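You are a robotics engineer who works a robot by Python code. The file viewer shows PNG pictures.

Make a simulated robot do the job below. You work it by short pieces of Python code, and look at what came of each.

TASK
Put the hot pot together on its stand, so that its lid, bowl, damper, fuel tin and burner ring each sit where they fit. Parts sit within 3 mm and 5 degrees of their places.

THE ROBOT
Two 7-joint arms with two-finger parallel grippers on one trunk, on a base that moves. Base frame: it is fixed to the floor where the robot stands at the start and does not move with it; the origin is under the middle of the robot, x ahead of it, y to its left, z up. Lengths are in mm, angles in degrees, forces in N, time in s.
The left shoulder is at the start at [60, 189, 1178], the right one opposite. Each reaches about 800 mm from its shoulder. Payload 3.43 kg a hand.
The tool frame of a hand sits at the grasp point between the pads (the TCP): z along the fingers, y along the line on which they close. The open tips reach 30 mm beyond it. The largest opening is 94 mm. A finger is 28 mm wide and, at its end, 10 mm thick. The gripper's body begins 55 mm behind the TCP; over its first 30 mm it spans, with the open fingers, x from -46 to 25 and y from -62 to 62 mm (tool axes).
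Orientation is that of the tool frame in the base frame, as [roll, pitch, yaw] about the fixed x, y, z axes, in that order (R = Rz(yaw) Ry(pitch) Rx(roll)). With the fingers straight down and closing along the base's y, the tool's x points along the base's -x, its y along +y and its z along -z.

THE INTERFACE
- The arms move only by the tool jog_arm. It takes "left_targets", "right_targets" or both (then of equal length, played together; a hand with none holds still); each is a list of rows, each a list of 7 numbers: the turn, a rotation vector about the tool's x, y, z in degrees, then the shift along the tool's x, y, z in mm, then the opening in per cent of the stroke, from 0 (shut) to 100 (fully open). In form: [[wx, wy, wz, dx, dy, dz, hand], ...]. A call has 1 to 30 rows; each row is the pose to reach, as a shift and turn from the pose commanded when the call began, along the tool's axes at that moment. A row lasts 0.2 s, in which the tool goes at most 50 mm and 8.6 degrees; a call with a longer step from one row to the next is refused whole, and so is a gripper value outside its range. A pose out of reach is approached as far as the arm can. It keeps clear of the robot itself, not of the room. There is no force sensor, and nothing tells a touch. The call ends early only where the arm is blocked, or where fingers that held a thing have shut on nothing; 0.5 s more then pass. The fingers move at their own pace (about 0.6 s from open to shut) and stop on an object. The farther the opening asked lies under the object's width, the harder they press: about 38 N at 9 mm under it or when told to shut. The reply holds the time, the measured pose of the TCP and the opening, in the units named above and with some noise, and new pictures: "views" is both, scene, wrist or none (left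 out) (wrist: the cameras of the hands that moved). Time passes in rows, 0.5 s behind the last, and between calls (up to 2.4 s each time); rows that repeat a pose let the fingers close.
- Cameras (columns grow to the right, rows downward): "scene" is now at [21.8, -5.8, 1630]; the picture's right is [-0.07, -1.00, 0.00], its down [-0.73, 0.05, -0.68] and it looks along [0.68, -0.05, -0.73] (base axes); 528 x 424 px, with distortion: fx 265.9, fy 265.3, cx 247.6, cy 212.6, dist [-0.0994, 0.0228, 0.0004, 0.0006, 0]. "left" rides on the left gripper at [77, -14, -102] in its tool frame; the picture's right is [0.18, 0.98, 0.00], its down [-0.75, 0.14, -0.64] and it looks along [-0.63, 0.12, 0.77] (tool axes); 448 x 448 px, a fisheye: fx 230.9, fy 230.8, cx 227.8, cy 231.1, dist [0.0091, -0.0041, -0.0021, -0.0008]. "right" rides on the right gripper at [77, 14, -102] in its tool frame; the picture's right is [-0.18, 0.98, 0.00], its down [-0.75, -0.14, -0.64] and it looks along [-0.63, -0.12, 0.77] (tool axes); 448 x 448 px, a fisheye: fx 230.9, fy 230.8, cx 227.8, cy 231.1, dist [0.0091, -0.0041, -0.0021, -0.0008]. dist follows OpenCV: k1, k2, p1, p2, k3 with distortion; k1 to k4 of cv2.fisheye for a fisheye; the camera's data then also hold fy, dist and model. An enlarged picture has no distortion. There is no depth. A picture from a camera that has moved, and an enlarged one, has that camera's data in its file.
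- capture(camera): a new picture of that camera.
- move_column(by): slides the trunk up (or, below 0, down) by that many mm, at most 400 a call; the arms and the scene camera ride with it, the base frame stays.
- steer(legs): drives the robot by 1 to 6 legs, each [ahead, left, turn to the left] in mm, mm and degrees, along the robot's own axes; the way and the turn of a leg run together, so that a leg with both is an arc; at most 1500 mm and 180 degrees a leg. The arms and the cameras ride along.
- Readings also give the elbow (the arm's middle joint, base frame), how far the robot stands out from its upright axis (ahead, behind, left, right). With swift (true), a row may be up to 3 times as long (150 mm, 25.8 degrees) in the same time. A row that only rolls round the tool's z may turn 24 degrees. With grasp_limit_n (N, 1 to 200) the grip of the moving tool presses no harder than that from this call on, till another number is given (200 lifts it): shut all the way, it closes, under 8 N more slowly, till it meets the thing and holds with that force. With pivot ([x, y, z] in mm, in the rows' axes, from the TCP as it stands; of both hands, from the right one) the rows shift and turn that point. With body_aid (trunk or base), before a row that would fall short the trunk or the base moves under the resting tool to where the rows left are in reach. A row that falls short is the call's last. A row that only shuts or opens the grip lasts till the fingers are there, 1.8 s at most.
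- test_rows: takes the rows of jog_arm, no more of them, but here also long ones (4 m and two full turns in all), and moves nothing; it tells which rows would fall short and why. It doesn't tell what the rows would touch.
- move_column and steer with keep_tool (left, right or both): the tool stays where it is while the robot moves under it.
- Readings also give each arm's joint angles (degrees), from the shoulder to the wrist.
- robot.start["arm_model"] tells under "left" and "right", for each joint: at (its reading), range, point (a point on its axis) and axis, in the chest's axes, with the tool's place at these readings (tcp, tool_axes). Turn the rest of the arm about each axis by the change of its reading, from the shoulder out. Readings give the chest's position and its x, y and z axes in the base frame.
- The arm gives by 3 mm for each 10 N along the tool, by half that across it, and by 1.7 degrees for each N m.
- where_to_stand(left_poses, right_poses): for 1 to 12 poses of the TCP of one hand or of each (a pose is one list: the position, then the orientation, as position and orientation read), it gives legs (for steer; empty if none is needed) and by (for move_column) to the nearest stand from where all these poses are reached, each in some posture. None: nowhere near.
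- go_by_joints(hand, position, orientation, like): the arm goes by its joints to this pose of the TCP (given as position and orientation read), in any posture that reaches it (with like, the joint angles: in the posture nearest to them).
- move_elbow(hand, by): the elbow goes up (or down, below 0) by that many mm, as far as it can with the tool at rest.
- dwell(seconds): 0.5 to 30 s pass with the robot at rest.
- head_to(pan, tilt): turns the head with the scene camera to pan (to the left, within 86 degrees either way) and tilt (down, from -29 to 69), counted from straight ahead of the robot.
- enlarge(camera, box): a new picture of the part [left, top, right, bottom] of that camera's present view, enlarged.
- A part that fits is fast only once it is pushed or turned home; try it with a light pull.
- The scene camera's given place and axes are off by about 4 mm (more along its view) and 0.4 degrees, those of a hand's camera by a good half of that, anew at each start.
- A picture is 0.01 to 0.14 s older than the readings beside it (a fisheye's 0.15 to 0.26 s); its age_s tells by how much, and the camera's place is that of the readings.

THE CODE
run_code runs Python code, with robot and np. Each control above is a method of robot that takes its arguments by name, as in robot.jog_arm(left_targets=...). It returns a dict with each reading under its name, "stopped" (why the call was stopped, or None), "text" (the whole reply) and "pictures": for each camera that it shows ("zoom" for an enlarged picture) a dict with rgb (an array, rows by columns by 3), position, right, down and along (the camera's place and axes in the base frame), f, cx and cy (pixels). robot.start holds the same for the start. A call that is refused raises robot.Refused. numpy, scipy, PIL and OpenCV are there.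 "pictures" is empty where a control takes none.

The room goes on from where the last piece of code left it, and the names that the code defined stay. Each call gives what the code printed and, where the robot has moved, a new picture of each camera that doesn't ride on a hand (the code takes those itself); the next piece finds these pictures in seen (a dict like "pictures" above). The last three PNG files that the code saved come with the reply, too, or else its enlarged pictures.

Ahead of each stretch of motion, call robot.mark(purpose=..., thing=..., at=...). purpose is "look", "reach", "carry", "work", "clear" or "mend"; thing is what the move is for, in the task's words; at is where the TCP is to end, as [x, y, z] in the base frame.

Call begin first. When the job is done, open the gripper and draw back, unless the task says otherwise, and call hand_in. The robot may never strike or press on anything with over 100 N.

Request:
begin()

```text
The code runs in /workdir/runs/start0.
time_s: 0.0
left_position: [437.0, 172.6, 1108.3]
left_orientation: [-179.9, 0.0, -180.0]
left_grip_width: 93.9
left_joint angles: [-2.5, 13.9, 14.4, 100.3, 0.1, 51.4, 2.4]
left_elbow: [205.9, 180.7, 1456.7]
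right_position: [323.2, -134.0, 1155.0]
right_orientation: [-179.9, -0.1, -180.0]
right_grip_width: 94.0
right_joint angles: [-11.7, -5.7, 9.4, 122.5, 0.0, 53.9, 11.7]
right_elbow: [90.4, -182.6, 1491.4]
trunk travel left (down, up): [-750.0, 240.0]
robot x, y, heading: [0.1, 4.7, -0.1]
stands out: [484.0, 230.0, 257.0, 266.0]
chest position: [0.9, 0.3, 1177.9]
chest axes: [[1.0, 0.0, -0.001], [0.0, 1.0, -0.0001], [0.001, 0.0001, 1.0]]
head pan, tilt: [-4.2, 47.2]
at 0 s; pictures: scene
```

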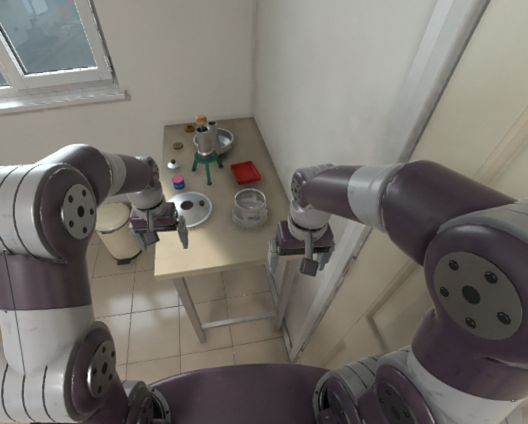

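```python
print(robot.start.keys())
print(robot.start['text'])
print(robot.start['arm_model'])
r=robot.enlarge(camera='scene',box=[150,100,290,240])
print({k:v for k,v in r['pictures']['zoom'].items() if k!='rgb'}, r['pictures']['zoom']['rgb'].shape)
print({k:v for k,v in robot.start['pictures']['scene'].items() if k!='rgb'})
```

```text
dict_keys(['stopped', 'text', 'time_s', 'left_position', 'left_orientation', 'left_grip_width', 'left_joint angles', 'left_elbow', 'right_position', 'right_orientation', 'right_grip_width', 'right_joint angles', 'right_elbow', 'trunk travel left (down, up)', 'robot x, y, heading', 'stands out', 'chest position', 'chest axes', 'head pan, tilt', 'pictures', 'arm_model'])
time_s: 0.0
left_position: [437.0, 172.6, 1108.3]
left_orientation: [-179.9, 0.0, -180.0]
left_grip_width: 93.9
left_joint angles: [-2.5, 13.9, 14.4, 100.3, 0.1, 51.4, 2.4]
left_elbow: [205.9, 180.7, 1456.7]
right_position: [323.2, -134.0, 1155.0]
right_orientation: [-179.9, -0.1, -180.0]
right_grip_width: 94.0
right_joint angles: [-11.7, -5.7, 9.4, 122.5, 0.0, 53.9, 11.7]
right_elbow: [90.4, -182.6, 1491.4]
trunk travel left (down, up): [-750.0, 240.0]
robot x, y, heading: [0.1, 4.7, -0.1]
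stands out: [484.0, 230.0, 257.0, 266.0]
chest position: [0.9, 0.3, 1177.9]
chest axes: [[1.0, 0.0, -0.001], [0.0, 1.0, -0.0001], [0.001, 0.0001, 1.0]]
head pan, tilt: [-4.2, 47.2]
{'left': {'at': [-2.48, 13.89, 14.42, 100.26, 0.11, 51.41, 2.36], 'range': [[-129.0, 129.0], [-18.0, 155.0], [-26.0, 95.0], [2.0, 147.0], [-164.0, 164.0], [-115.0, 55.0], [-172.0, 172.0]], 'point': [[58.9, 188.8, -99.5], [58.8, 188.8, 0.5], [96.7, 187.1, 154.6], [202.3, 182.5, 278.1], [291.5, 178.7, 251.3], [435.3, 172.4, 136.8], [435.4, 172.3, 66.8]], 'axis': [[-0.001, -0.0001, 1.0], [0.0432, 0.9991, 0.0001], [0.0432, 0.9991, 0.0001], [0.0432, 0.9991, 0.0001], [-0.7818, 0.0338, 0.6227], [0.042, 0.9991, -0.0015], [-0.0013, 0.0015, 1.0]], 'slides': [False, False, False, False, False, False, False], 'tcp': [435.6, 172.1, -68.2], 'tool_axes': [[-1.0, 0.0008, -0.0013], [0.0008, 1.0, -0.0015], [0.0013, -0.0015, -1.0]]}, 'right': {'at': [-11.74, -5.71, 9.37, 122.47, 0.0, 53.86, 11.74], 'range': [[-129.0, 129.0], [-18.0, 155.0], [-26.0, 95.0], [2.0, 147.0], [-164.0, 164.0], [-115.0, 55.0], [-172.0, 172.0]], 'point': [[58.9, -188.9, -99.5], [58.8, -188.9, 0.5], [43.2, -192.1, 158.4], [86.8, -183.0, 314.7], [175.3, -164.6, 291.7], [320.8, -134.4, 183.4], [320.9, -134.4, 113.4]], 'axis': [[0.001, 0.0001, -1.0], [-0.2035, 0.9791, -0.0001], [-0.2035, 0.9791, -0.0001], [-0.2035, 0.9791, -0.0001], [0.7913, 0.1644, -0.5889], [-0.2035, 0.9791, -0.0002], [0.0012, 0.0, -1.0]], 'slides': [False, False, False, False, False, False, False], 'tcp': [321.1, -134.4, -21.6], 'tool_axes': [[-1.0, -0.0001, -0.0012], [-0.0001, 1.0, 0.0], [0.0012, 0.0, -1.0]]}}
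{'position': array([  21.8,   -5.8, 1630. ]), 'right': array([-7.310e-02, -9.973e-01,  1.000e-04]), 'down': array([-0.7322,  0.0536, -0.679 ]), 'along': array([ 0.6772, -0.0498, -0.7341]), 'f': 782.3, 'cx': 348.6, 'cy': 342.9, 'age_s': 0.033} (425, 528, 3)
{'position': array([  21.8,   -5.8, 1630. ]), 'right': array([-7.310e-02, -9.973e-01,  1.000e-04]), 'down': array([-0.7322,  0.0536, -0.679 ]), 'along': array([ 0.6772, -0.0498, -0.7341]), 'f': 265.9, 'cx': 247.6, 'cy': 212.6, 'fy': 265.3, 'dist': array([-0.0994,  0.0228,  0.0004,  0.0006,  0.    ]), 'model': 'radial', 'age_s': 0.033}
at 0 s; pictures: 002_zoom.png
```

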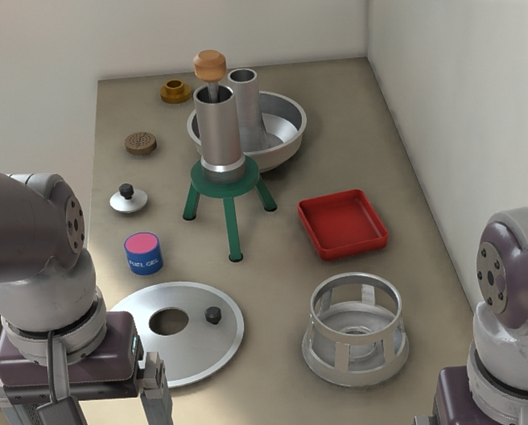

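```python
from PIL import Image
import cv2
Z={}
def zoom(box,cam='scene',name=None,scale=2):
    r=robot.enlarge(camera=cam,box=box)
    p=r['pictures']['zoom']
    if name:
        Z[name]=p
        im=Image.fromarray(p['rgb']); im=im.resize((int(im.width*scale),int(im.height*scale)),Image.LANCZOS); im.save(name+'.png')
    return p
zoom([220,180,280,235],name='stand0')
zoom([160,150,220,235],name='lid0')
zoom([165,108,240,170],name='bowl0')
```

```text
at 0 s; pictures: stand0.png, lid0.png, bowl0.png
```

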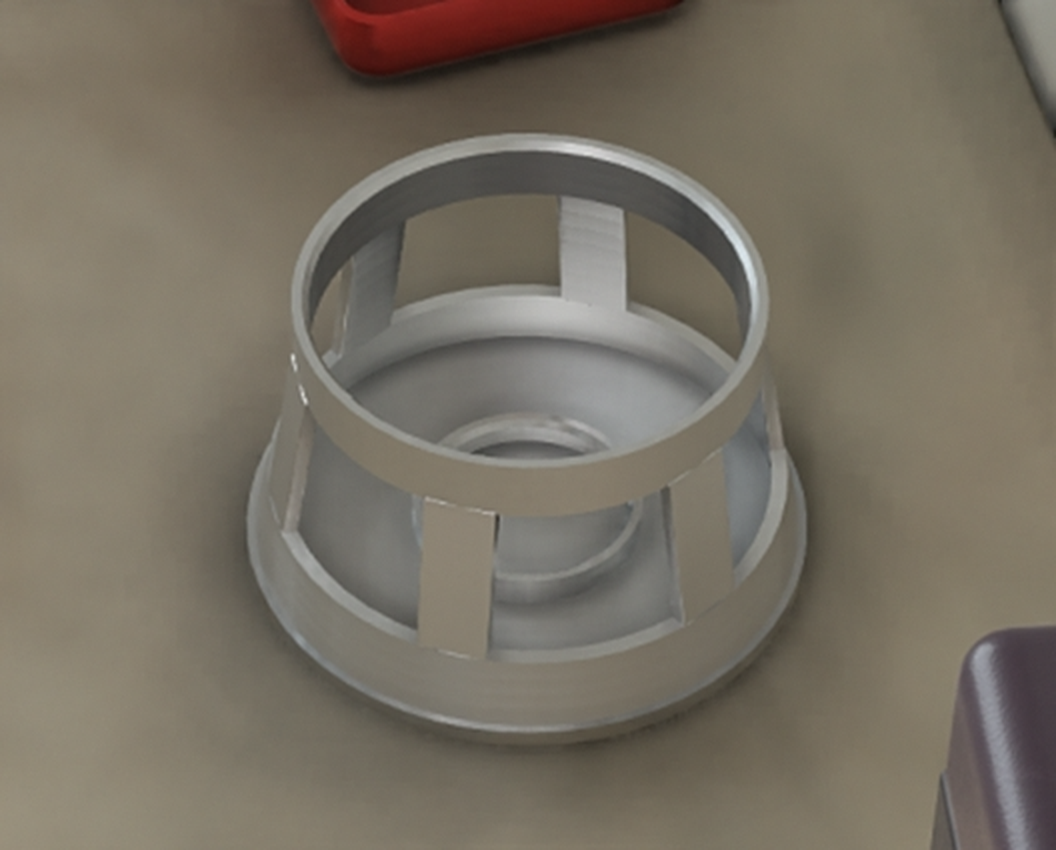

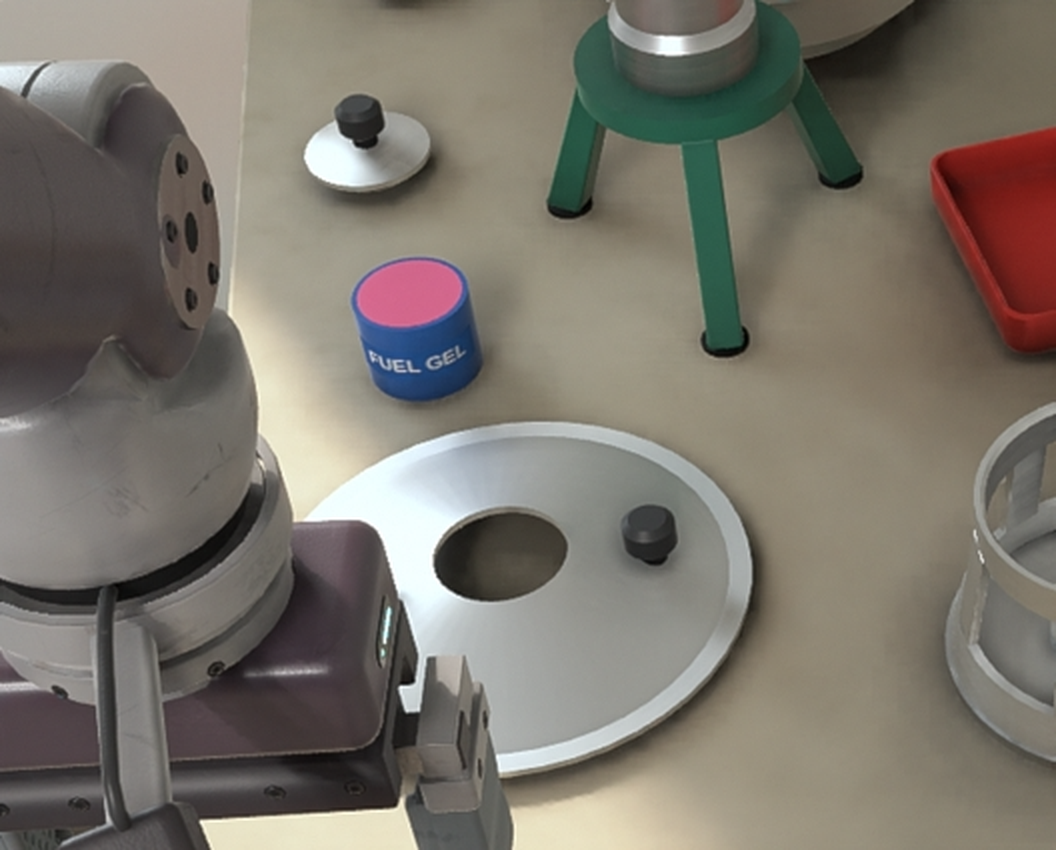

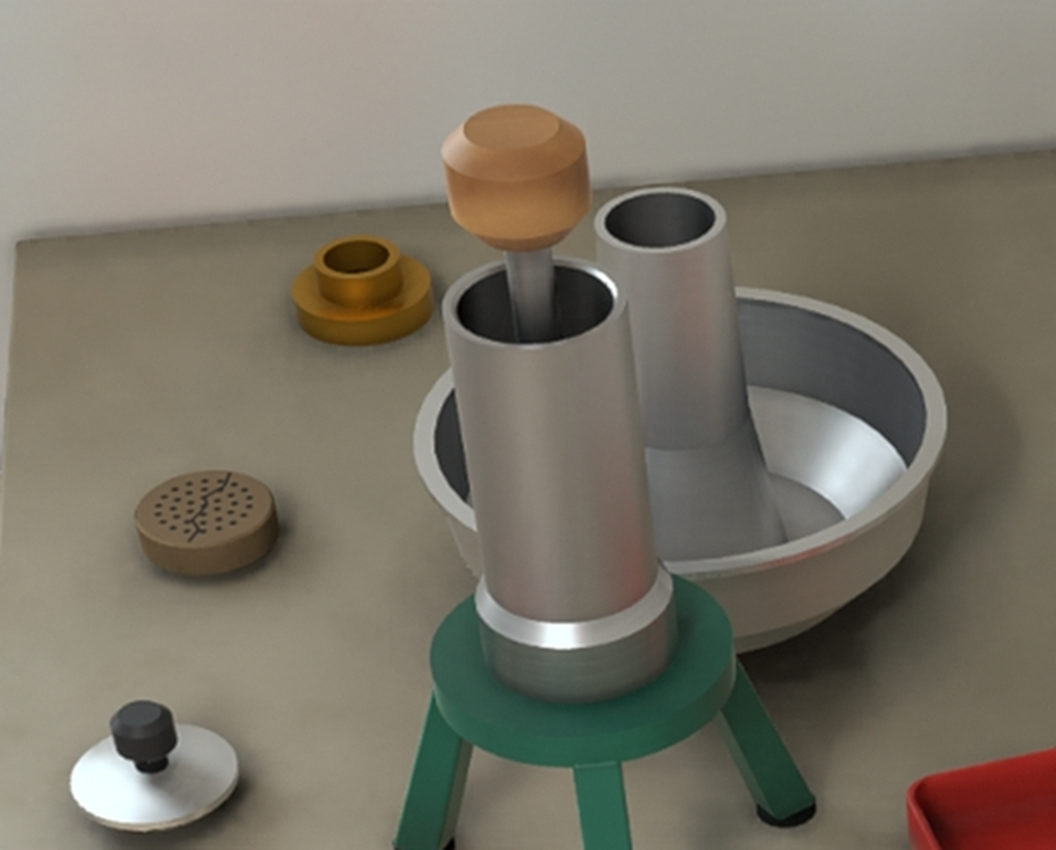

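```python
P={}
def cap(cam,name,scale=2):
    r=robot.capture(camera=cam); p=r['pictures'][cam]; P[name]=p
    im=Image.fromarray(p['rgb']); im=im.resize((int(im.width*scale),int(im.height*scale)),Image.LANCZOS); im.save(name+'.png')
    return p
for c in ['left','right','scene']:
    p=cap(c,c+'0'); print({k:v for k,v in p.items() if k!='rgb'})
```

```text
{'position': array([ 362.4,  157.5, 1209.9]), 'right': array([-0.1834,  0.9831, -0.003 ]), 'down': array([0.7536, 0.1426, 0.6417]), 'along': array([ 0.6312,  0.1154, -0.767 ]), 'f': 230.9, 'cx': 227.8, 'cy': 231.1, 'fy': 230.8, 'dist': array([ 0.0091, -0.0041, -0.0021, -0.0008]), 'model': 'fisheye', 'age_s': 0.188}
{'position': array([ 245.1, -120.3, 1259.4]), 'right': array([ 1.837e-01,  9.830e-01, -3.000e-04]), 'down': array([ 0.7546, -0.1408,  0.6409]), 'along': array([ 0.63  , -0.118 , -0.7676]), 'f': 230.9, 'cx': 227.8, 'cy': 231.1, 'fy': 230.8, 'dist': array([ 0.0091, -0.0041, -0.0021, -0.0008]), 'model': 'fisheye', 'age_s': 0.209}
{'position': array([  21.8,   -5.8, 1630. ]), 'right': array([-7.310e-02, -9.973e-01,  1.000e-04]), 'down': array([-0.7322,  0.0536, -0.679 ]), 'along': array([ 0.6772, -0.0498, -0.7341]), 'f': 265.9, 'cx': 247.6, 'cy': 212.6, 'fy': 265.3, 'dist': array([-0.0994,  0.0228,  0.0004,  0.0006,  0.    ]), 'model': 'radial', 'age_s': 0.033}
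at 0 s; pictures: left0.png, right0.png, scene0.png
```

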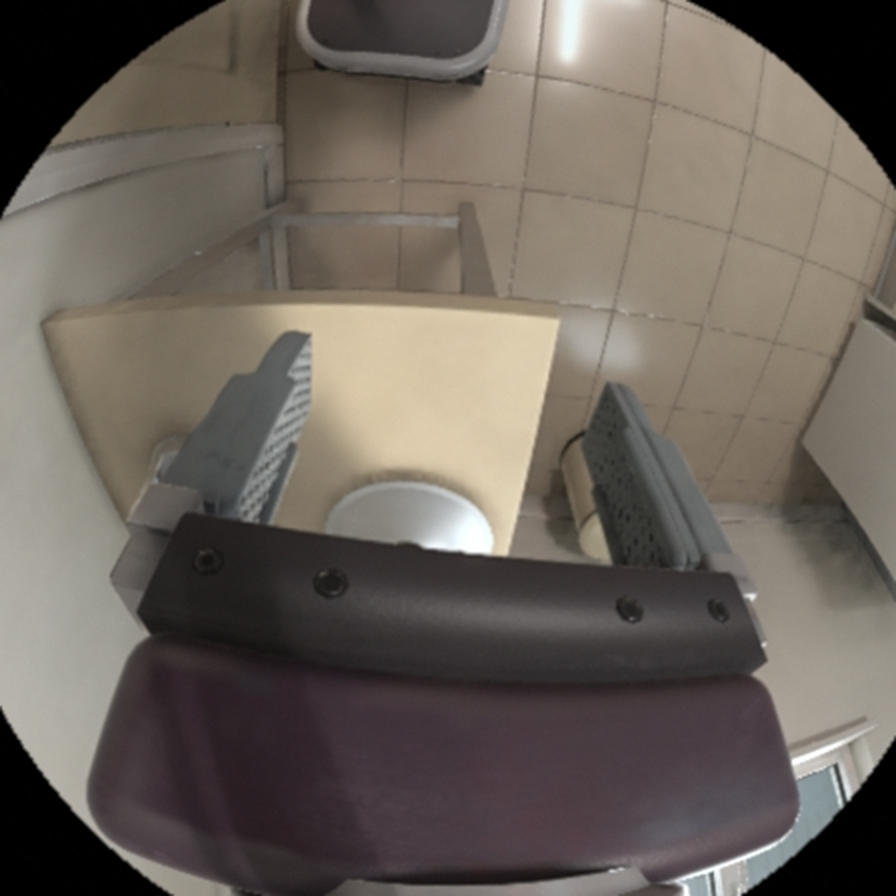

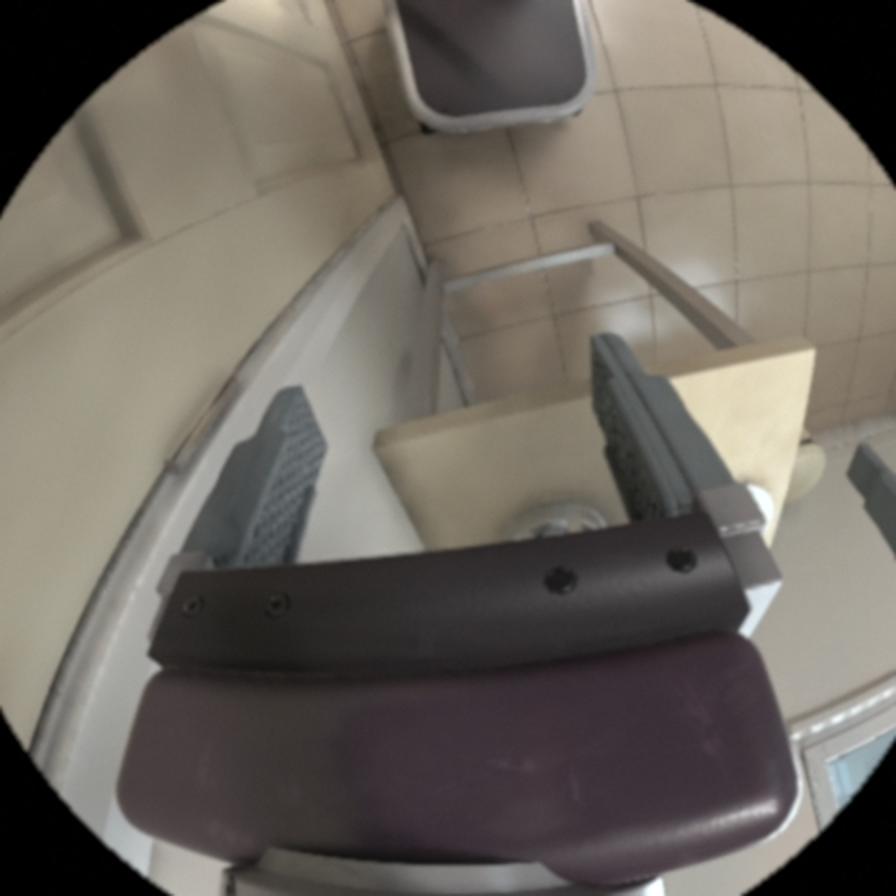

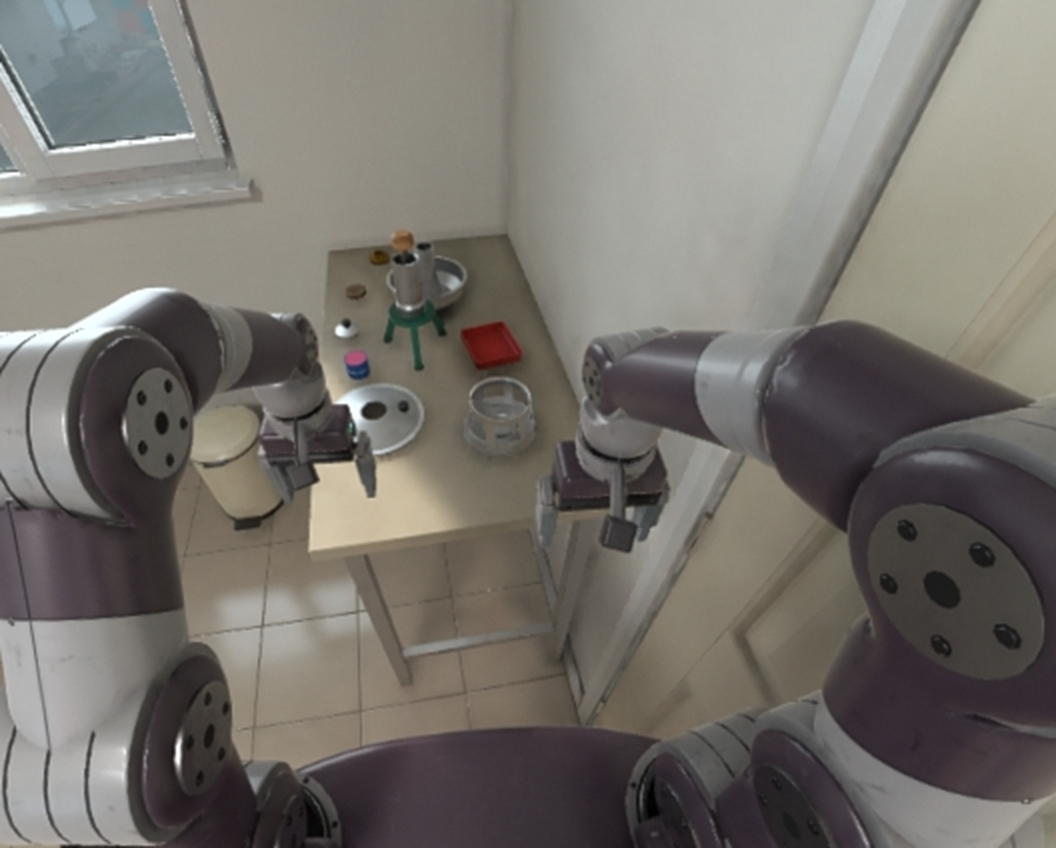

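```python
from scipy.spatial.transform import Rotation as Rot
from scipy.optimize import least_squares
def Kof(p): return np.array([[p['f'],0,p['cx']],[0,p.get('fy',p['f']),p['cy']],[0,0,1.]])
def Rof(p):
    R=np.array([p['right'],p['down'],p['along']],float).T
    u,s,vt=np.linalg.svd(R); return u@vt
def rays(p,uv):
    uv=np.array(uv,float).reshape(-1,1,2); K=Kof(p); m=p.get('model')
    if m=='fisheye': n=cv2.fisheye.undistortPoints(uv,K,np.array(p['dist'],float))
    elif m=='radial': n=cv2.undistortPointsIter(uv,K,np.array(p['dist'],float),None,None,(3,100,1e-9))
    else: n=cv2.undistortPoints(uv,K,None)
    n=n.reshape(-1,2); d=np.c_[n,np.ones(len(n))]@Rof(p).T
    return d/np.linalg.norm(d,axis=1)[:,None]
def proj(p,X):
    X=np.array(X,float).reshape(-1,3); c=(X-p['position'])@Rof(p); K=Kof(p); m=p.get('model')
    if m=='fisheye':
        r=np.hypot(c[:,0],c[:,1]); th=np.arctan2(r,c[:,2]); k=p['dist']
        td=th*(1+k[0]*th**2+k[1]*th**4+k[2]*th**6+k[3]*th**8)
        s=td/np.maximum(r,1e-9); return np.c_[K[0,0]*c[:,0]*s+K[0,2],K[1,1]*c[:,1]*s+K[1,2]]
    d=np.array(p['dist'],float) if m=='radial' else None
    return cv2.projectPoints(c.reshape(-1,1,3),np.zeros(3),np.zeros(3),K,d)[0].reshape(-1,2)
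def onz(p,uv,z):
    d=rays(p,uv); o=np.array(p['position']); return o+d*((z-o[2])/d[:,2])[:,None]
def tri(obs):
    A=np.zeros((3,3)); b=np.zeros(3); L=[]
    for p,uv in obs:
        d=rays(p,[uv])[0]; M=np.eye(3)-np.outer(d,d); A+=M; b+=M@p['position']; L.append((M,p['position']))
    X=np.linalg.solve(A,b); return X,[round(float(np.linalg.norm(M@(X-o))),1) for M,o in L]
def h(u,v,s=2): return ((u+0.5)/s-0.5,(v+0.5)/s-0.5)
np.set_printoptions(precision=1,suppress=True)
print(tri([(P['scene0'],h(310,552)),(P['left0'],h(559,318)),(P['right0'],h(815,349))]))
print(tri([(P['left0'],h(42,325)),(P['right0'],h(374,444))]))
```

```text
(array([489.2, 272.6, 840. ]), [4.8, 2.8, 3.1])
(array([ 550.1, -274.9,  839.9]), [4.9, 4.9])
at 0 s; pictures: none, as the robot has not moved
```

```python
s=P['scene0']
for n,uv in dict(c_nl=(310,552),c_fl=(329,250),c_fr=(507,234),right_edge=(575,385),stand=(499,427),lid=(374,417),tin=(358,370),damper=(347,330),die=(356,293),ring=(379,259),bowl=(428,292),tray=(491,347),foot1=(419,367),foot2=(388,339),foot3=(442,333)).items():
    print(n,onz(s,[h(*uv)],840)[0])
for n,uv in dict(bin=(255,520),leg=(405,684),wall=(582,720),wallfloor=(195,465)).items():
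    print(n,onz(s,[h(*uv)],0)[0])
l=P['left0']
for n,uv in dict(cab1=(868,318),cab2=(805,445),wf=(700,505),wf2=(540,500),b1=(305,60),b2=(490,70),w=(283,130),w2=(277,10)).items():
    print(n,onz(l,[h(*uv)],0)[0])
```

```text
c_nl [484.  273.7 840. ]
c_fl [1507.1  388.3  840. ]
c_fr [1557.5 -153.5  840. ]
right_edge [ 859. -241.  840.]
stand [746.5 -65.7 840. ]
lid [793.4 189.7 840. ]
tin [944.8 238.7 840. ]
damper [1098.2  282.4  840. ]
die [1262.1  278.6  840. ]
ring [1437.   231.5  840. ]
bowl [1249.3   85.2  840. ]
tray [1003.3  -66.8  840. ]
foot1 [944.1 100.5 840. ]
foot2 [1053.3  178.1  840. ]
foot3 [1066.3   48.2  840. ]
bin [1120.   797.1    0. ]
leg [514.1 224.7   0. ]
wall [ 378.3 -275.8    0. ]
wallfloor [1398.6 1108.5    0. ]
cab1 [ 417.9 1667.1    0. ]
cab2 [1002.4 1715.3    0. ]
wf [1394.8 1367.3    0. ]
wf2 [1477.8  678.7    0. ]
b1 [ 187.6 -247.3    0. ]
b2 [165.8 197.7   0. ]
w [ 378.6 -280.5    0. ]
w2 [  40.8 -344.9    0. ]
at 0 s; pictures: none, as the robot has not moved
```

```python
zoom([70,170,190,290],name='bin0')
zoom([230,0,448,300],cam='left',name='floor0')
zoom([120,0,300,170],cam='left',name='base0')
for poses in ([[746,-66,900,180,0,90],[1437,231,880,180,0,130],[1249,85,1020,180,0,110],[945,239,880,180,0,96],[746,-66,1200,180,0,90]],):
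    r=robot.where_to_stand(left_poses=poses); print(r['text'])
```

```text
legs: None
by: None
at 0 s; pictures: scene, bin0.png, floor0.png, base0.png
```

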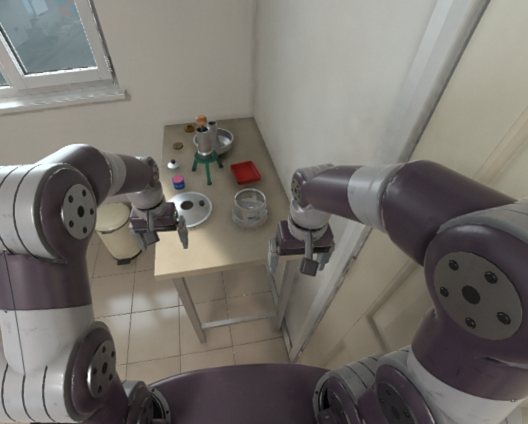

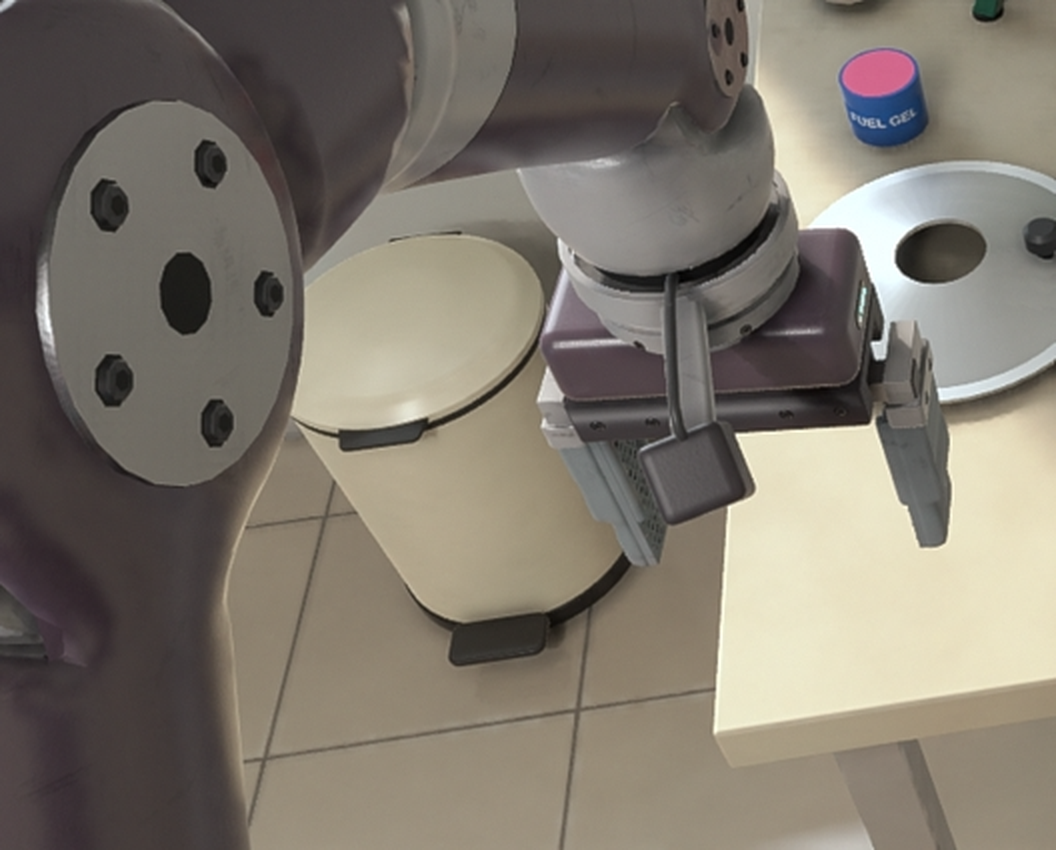

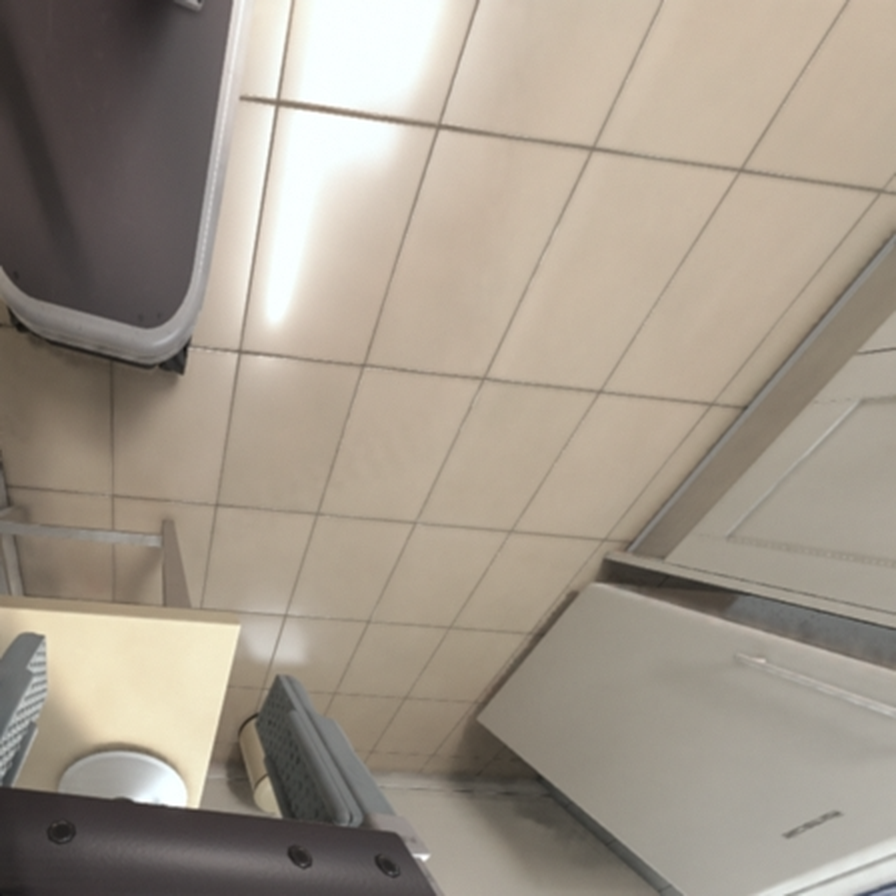

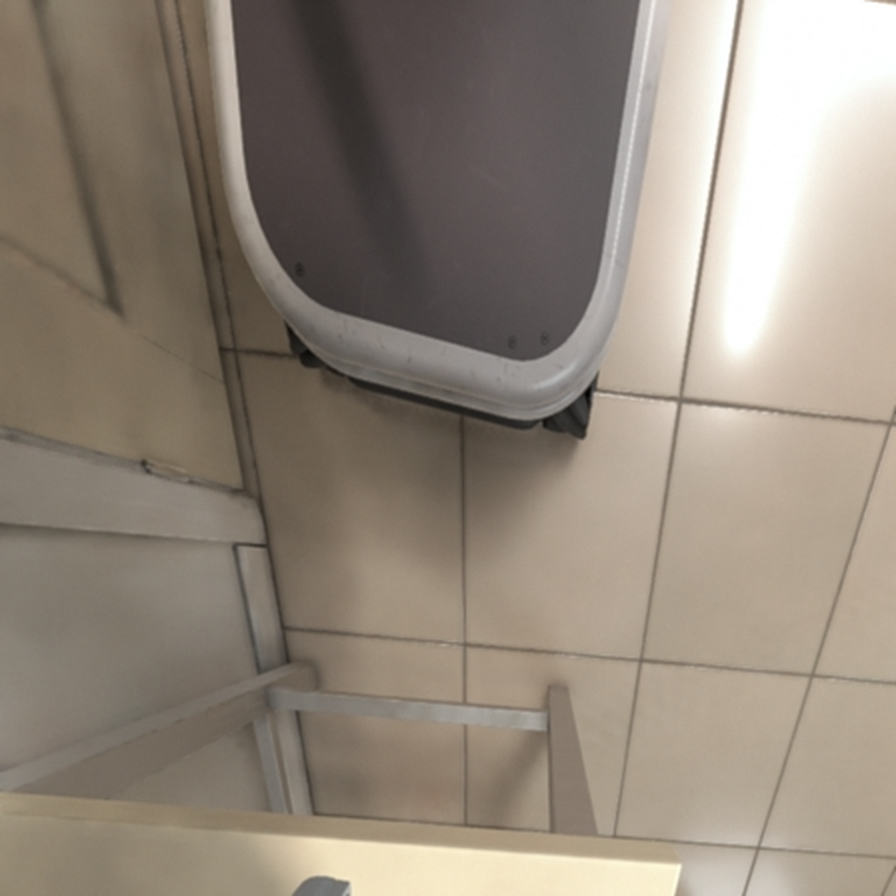

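```python
def H(pts,s=2): return np.array([h(u,v,s) for u,v in pts])
def circ2(xy):
    A=np.c_[2*xy,np.ones(len(xy))]; b=(xy**2).sum(1); c=np.linalg.lstsq(A,b,rcond=None)[0]
    return c[:2],np.sqrt(c[2]+c[:2]@c[:2])
def circ_at(p,uv,z):
    return circ2(onz(p,uv,z)[:,:2])
def circ_coax(p,uv,cxy):
    best=None
    for z in np.arange(830,1300,0.25):
        c,r=circ_at(p,uv,z); e=np.linalg.norm(c-cxy)
        if best is None or e<best[0]: best=(e,z,r,c)
    return best
p=Z['stand0']
c,r=circ_at(p,H([(247,520),(806,520),(527,733),(330,668),(730,663)]),843); print('stand base',c,r)
print('top outer',circ_coax(p,H([(292,300),(769,300),(530,133),(530,470)]),c))
print('top inner',circ_coax(p,H([(303,300),(757,300),(530,143),(530,460)]),c))
print('seat',circ_coax(p,H([(412,500),(642,500),(527,413),(527,583)]),c))
p=Z['lid0']
c,r=circ_at(p,H([(752,565),(540,421),(505,773),(310,515),(680,705),(680,460)]),843); print('lid',c,r)
print('hole',circ_coax(p,H([(433,560),(568,548),(505,507),(495,602)]),c))
c,r=circ_at(p,H([(482,362),(425,401),(372,378),(460,392)]),840); print('tin',c,r)
print('tin top',circ_coax(p,H([(351,300),(469,288),(412,257),(408,331)]),c))
print('damper',circ_at(p,H([(304,156),(431,146),(365,192),(385,112)]),848))
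f=onz(p,H([(570,207),(724,342),(840,177)]),843); print(f,f.mean(0))
pc=f.mean(0)[:2]
p=Z['bowl0']
print('press knob top',circ_coax(p,H([(464,128),(560,124),(512,104),(512,148)]),pc))
print('press tube top',circ_coax(p,H([(443,305),(627,298),(535,349),(490,263)]),pc))
print('press plate',circ_coax(p,H([(431,655),(734,640),(585,738),(480,590)]),pc))
print('ring',circ_at(p,H([(293,293),(431,285),(362,323),(410,258)]),855))
p=Z['bin0']
print('bin',circ_at(p,H([(410,595),(450,632),(560,622),(630,562)]),0), onz(p,H([(452,662),(545,652)]),30), onz(p,H([(345,448),(420,440)]),400))
print('corner',onz(p,H([(715,733),(1050,681),(733,440)]),840))
```

```text
stand base [743.3 -67.9] 72.82465412079927
top outer (np.float64(0.5454190139207218), np.float64(923.5), np.float64(59.13941710411713), array([743.2, -68.5]))
top inner (np.float64(0.42577305826572664), np.float64(923.25), np.float64(55.96833231594582), array([743.2, -68.4]))
seat (np.float64(0.19143294035348848), np.float64(850.25), np.float64(30.042376611469688), array([743.3, -68.1]))
lid [787.8 185.7] 101.15669025612291
hole (np.float64(0.4685803000908374), np.float64(863.25), np.float64(27.38597344270226), array([788. , 185.3]))
tin [934.4 234.3] 24.85900562415093
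tin top (np.float64(0.4177968181203331), np.float64(882.0), np.float64(25.62960549076384), array([934.6, 233.9]))
damper (array([1086.4,  277. ]), np.float64(31.531326421472507))
[[1041.7  176.3  843. ]
 [ 937.1   99.8  843. ]
 [1055.7   46.3  843. ]] [1011.5  107.5  843. ]
press knob top (np.float64(1.3557375860643506), np.float64(1131.25), np.float64(13.817486827572107), array([1011.7,  106.1]))
press tube top (np.float64(1.0490040323083762), np.float64(1074.75), np.float64(28.187189582616114), array([1011.4,  106.4]))
press plate (np.float64(0.9279086217957422), np.float64(948.0), np.float64(50.56833520709953), array([1011.5,  106.5]))
ring (array([1420. ,  225.6]), np.float64(29.708235711757368))
bin (array([1232.1,  820.7]), np.float64(125.44895517517396)) [[1061.3  845.6   30. ]
 [1066.4  753.    30. ]] [[1046.7  799.2  400. ]
 [1051.   736.5  400. ]]
corner [[484.5 274.6 840. ]
 [501.8 111.3 840. ]
 [670.  295.4 840. ]]
at 0 s; pictures: none, as the robot has not moved
```

```python
def twist(cur,goal):
    th=np.radians(goal[2]-cur[2]); a=np.radians(cur[2])
    d=np.array([[np.cos(a),np.sin(a)],[-np.sin(a),np.cos(a)]])@(np.array(goal[:2])-np.array(cur[:2]))
    if abs(th)<1e-6: return [d[0],d[1],0.]
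    V=np.array([[np.sin(th),-(1-np.cos(th))],[1-np.cos(th),np.sin(th)]])/th
    w=np.linalg.solve(V,d); return [float(w[0]),float(w[1]),float(np.degrees(th))]
GOAL=[787,519,-111.6]
tw=np.array(twist(robot.start['robot x, y, heading'],GOAL)); print(tw)
robot.mark(purpose='reach',thing='fuel tin',at=[934,234,890])
r=robot.move_column(by=150); print(r['stopped'])
r=robot.steer(legs=[list(map(float,tw*0.75))]); print(r['text']); S=r
cap('left','left1');cap('right','right1');cap('scene','scene1')
```

```text
[  19.  1106.4 -111.5]
None
time_s: 7.0
left_position: [728.3, 137.5, 1257.9]
left_orientation: [180.0, -0.1, 96.8]
left_grip_width: 93.9
left_joint angles: [-2.4, 14.1, 14.1, 100.4, 0.1, 51.5, 2.3]
left_elbow: [712.8, 367.7, 1604.5]
right_position: [410.7, 213.9, 1305.1]
right_orientation: [-180.0, -0.1, 96.8]
right_grip_width: 94.0
right_joint angles: [-11.8, -5.6, 9.2, 122.5, 0.0, 54.0, 11.7]
right_elbow: [335.5, 442.8, 1641.4]
trunk travel left (down, up): [-900.0, 90.0]
robot x, y, heading: [504.3, 550.1, -83.2]
stands out: [484.0, 242.0, 262.0, 267.0]
chest position: [505.2, 551.2, 1328.2]
chest axes: [[0.1176, -0.9931, -0.0008], [0.9931, 0.1176, 0.0007], [-0.0006, -0.0009, 1.0]]
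head pan, tilt: [-4.2, 47.2]
cut short: leg 1
at 7 s; pictures: scene, left1.png, right1.png, scene1.png
```

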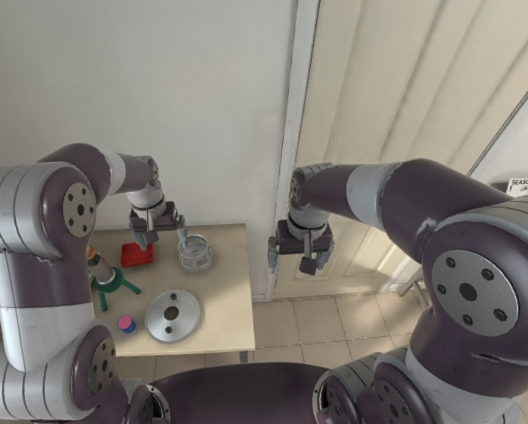

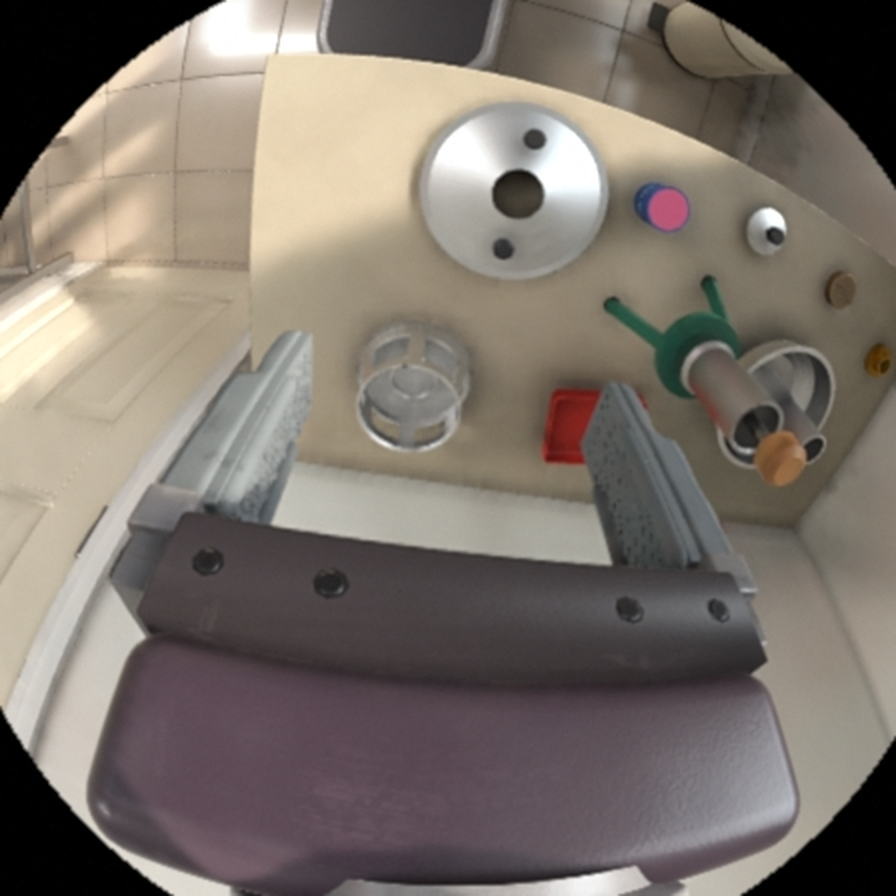

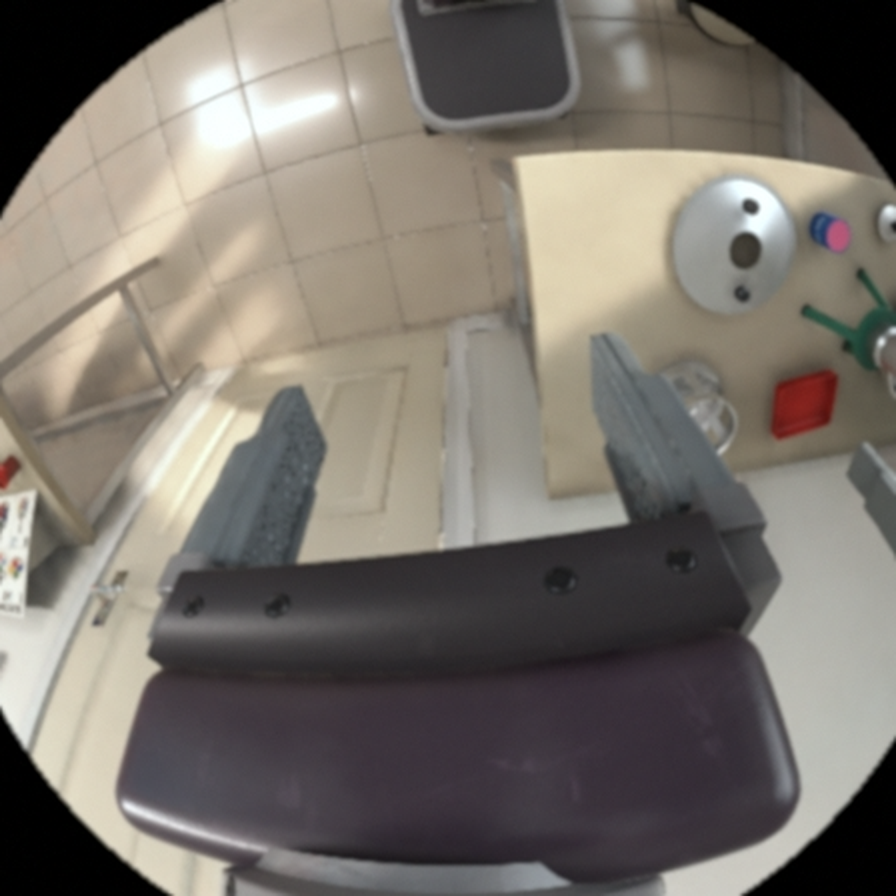

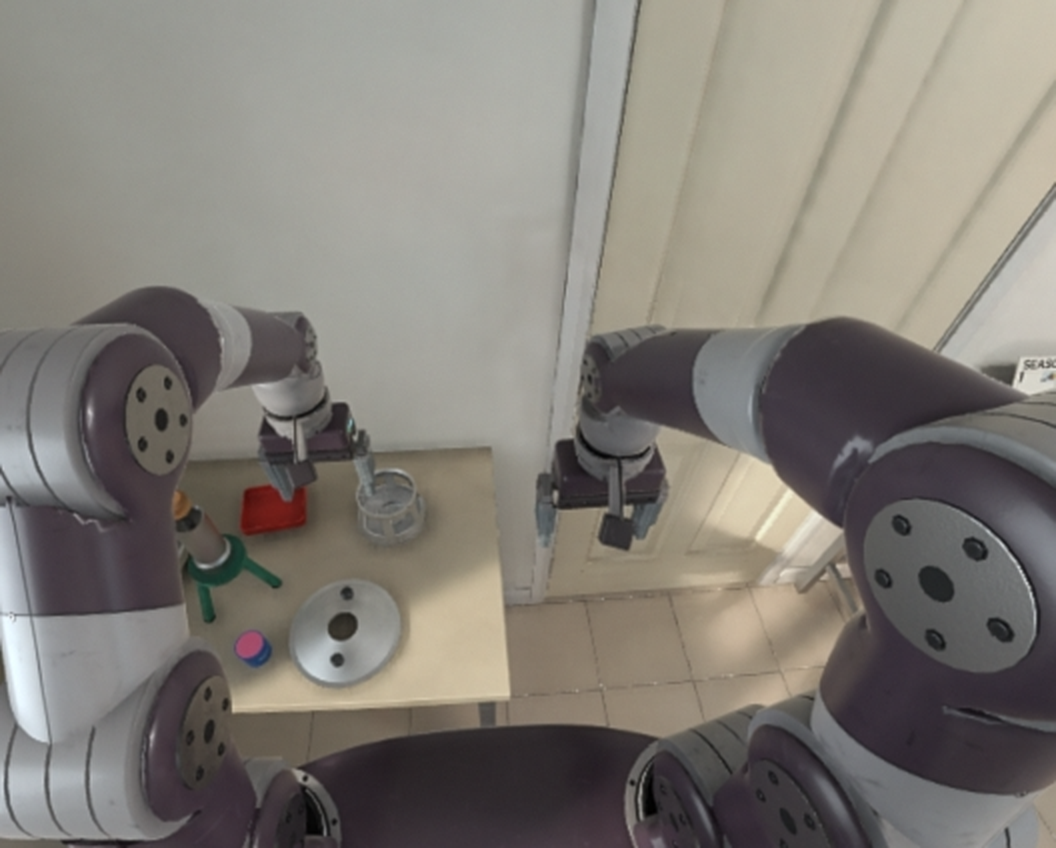

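```python
print(S['stopped'])
zoom([170,150,245,235],cam='left',name='stand1')
zoom([345,160,425,245],cam='left',name='bowl1')
zoom([422,165,448,195],cam='left',name='ring1')
```

```text
None
at 7 s; pictures: stand1.png, bowl1.png, ring1.png
```

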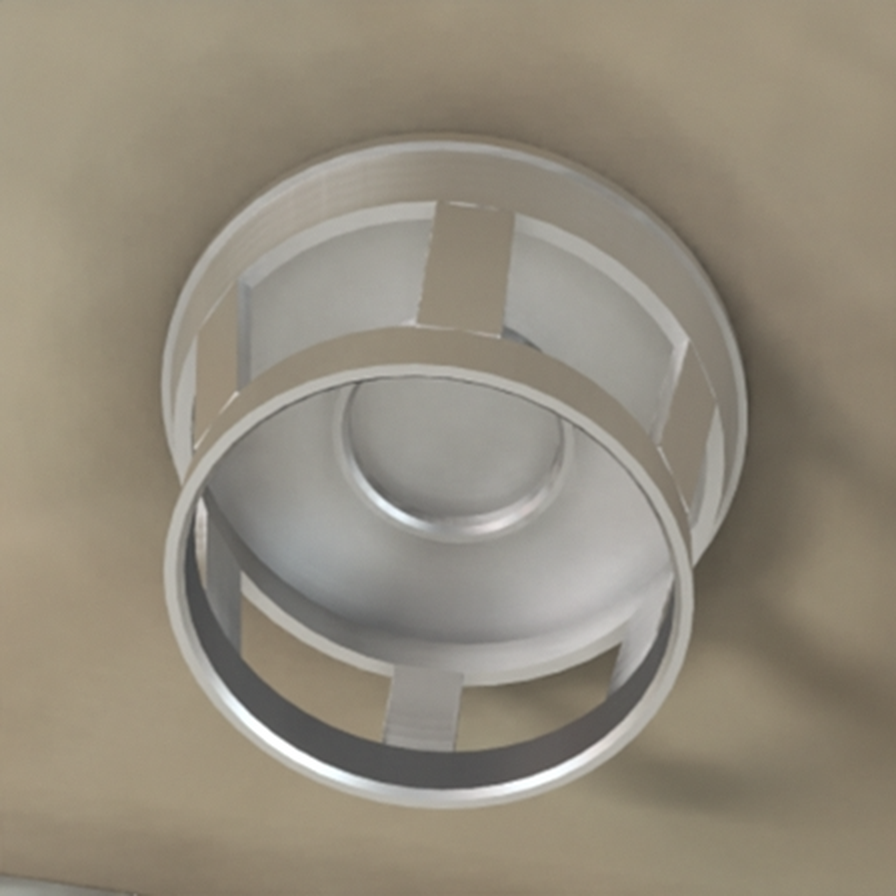

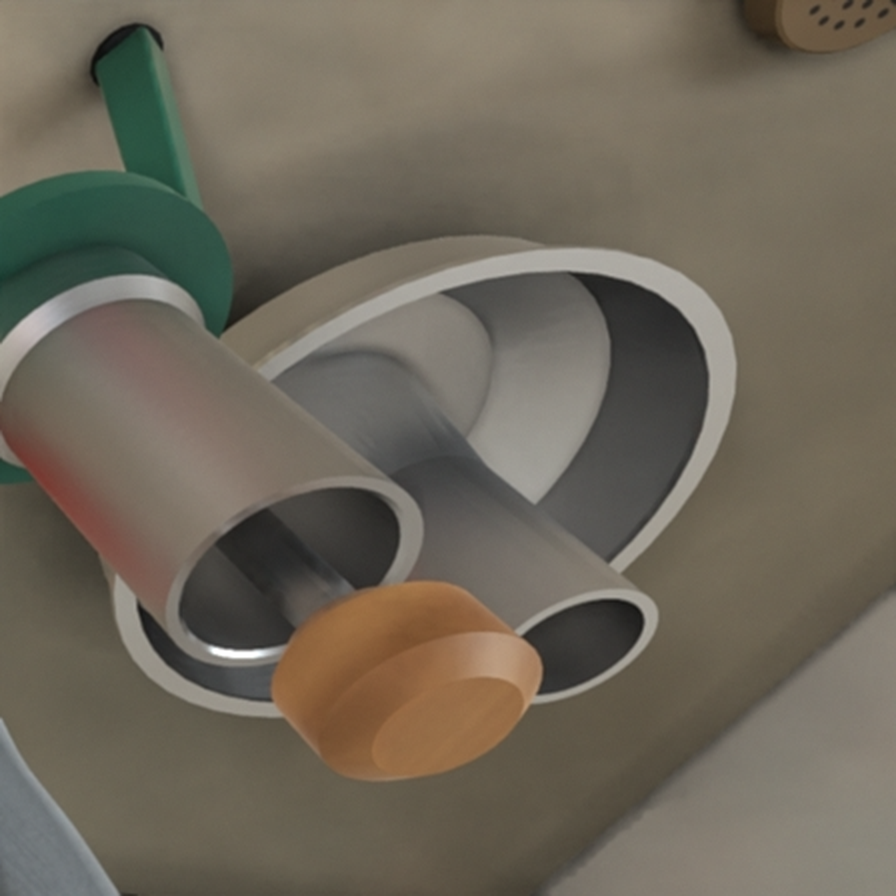

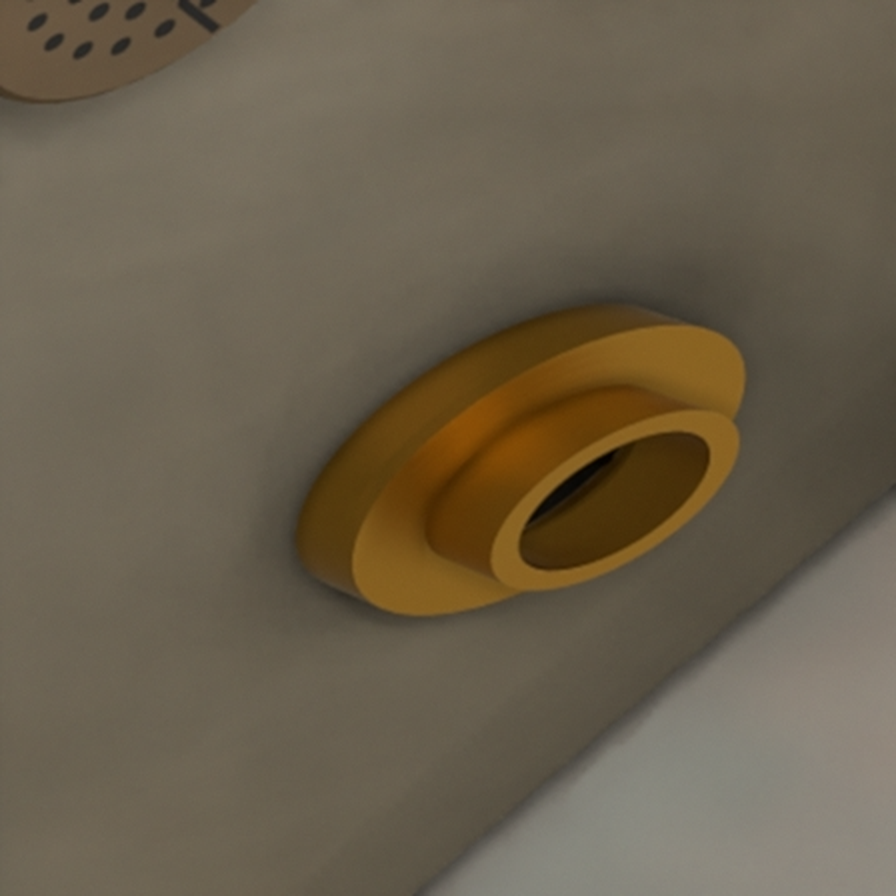

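```python
zoom([308,82,353,127],cam='left',name='tin1')
zoom([362,93,407,138],cam='left',name='damper1')
zoom([203,43,311,147],cam='left',name='lid1')
```

```text
at 7 s; pictures: tin1.png, damper1.png, lid1.png
```

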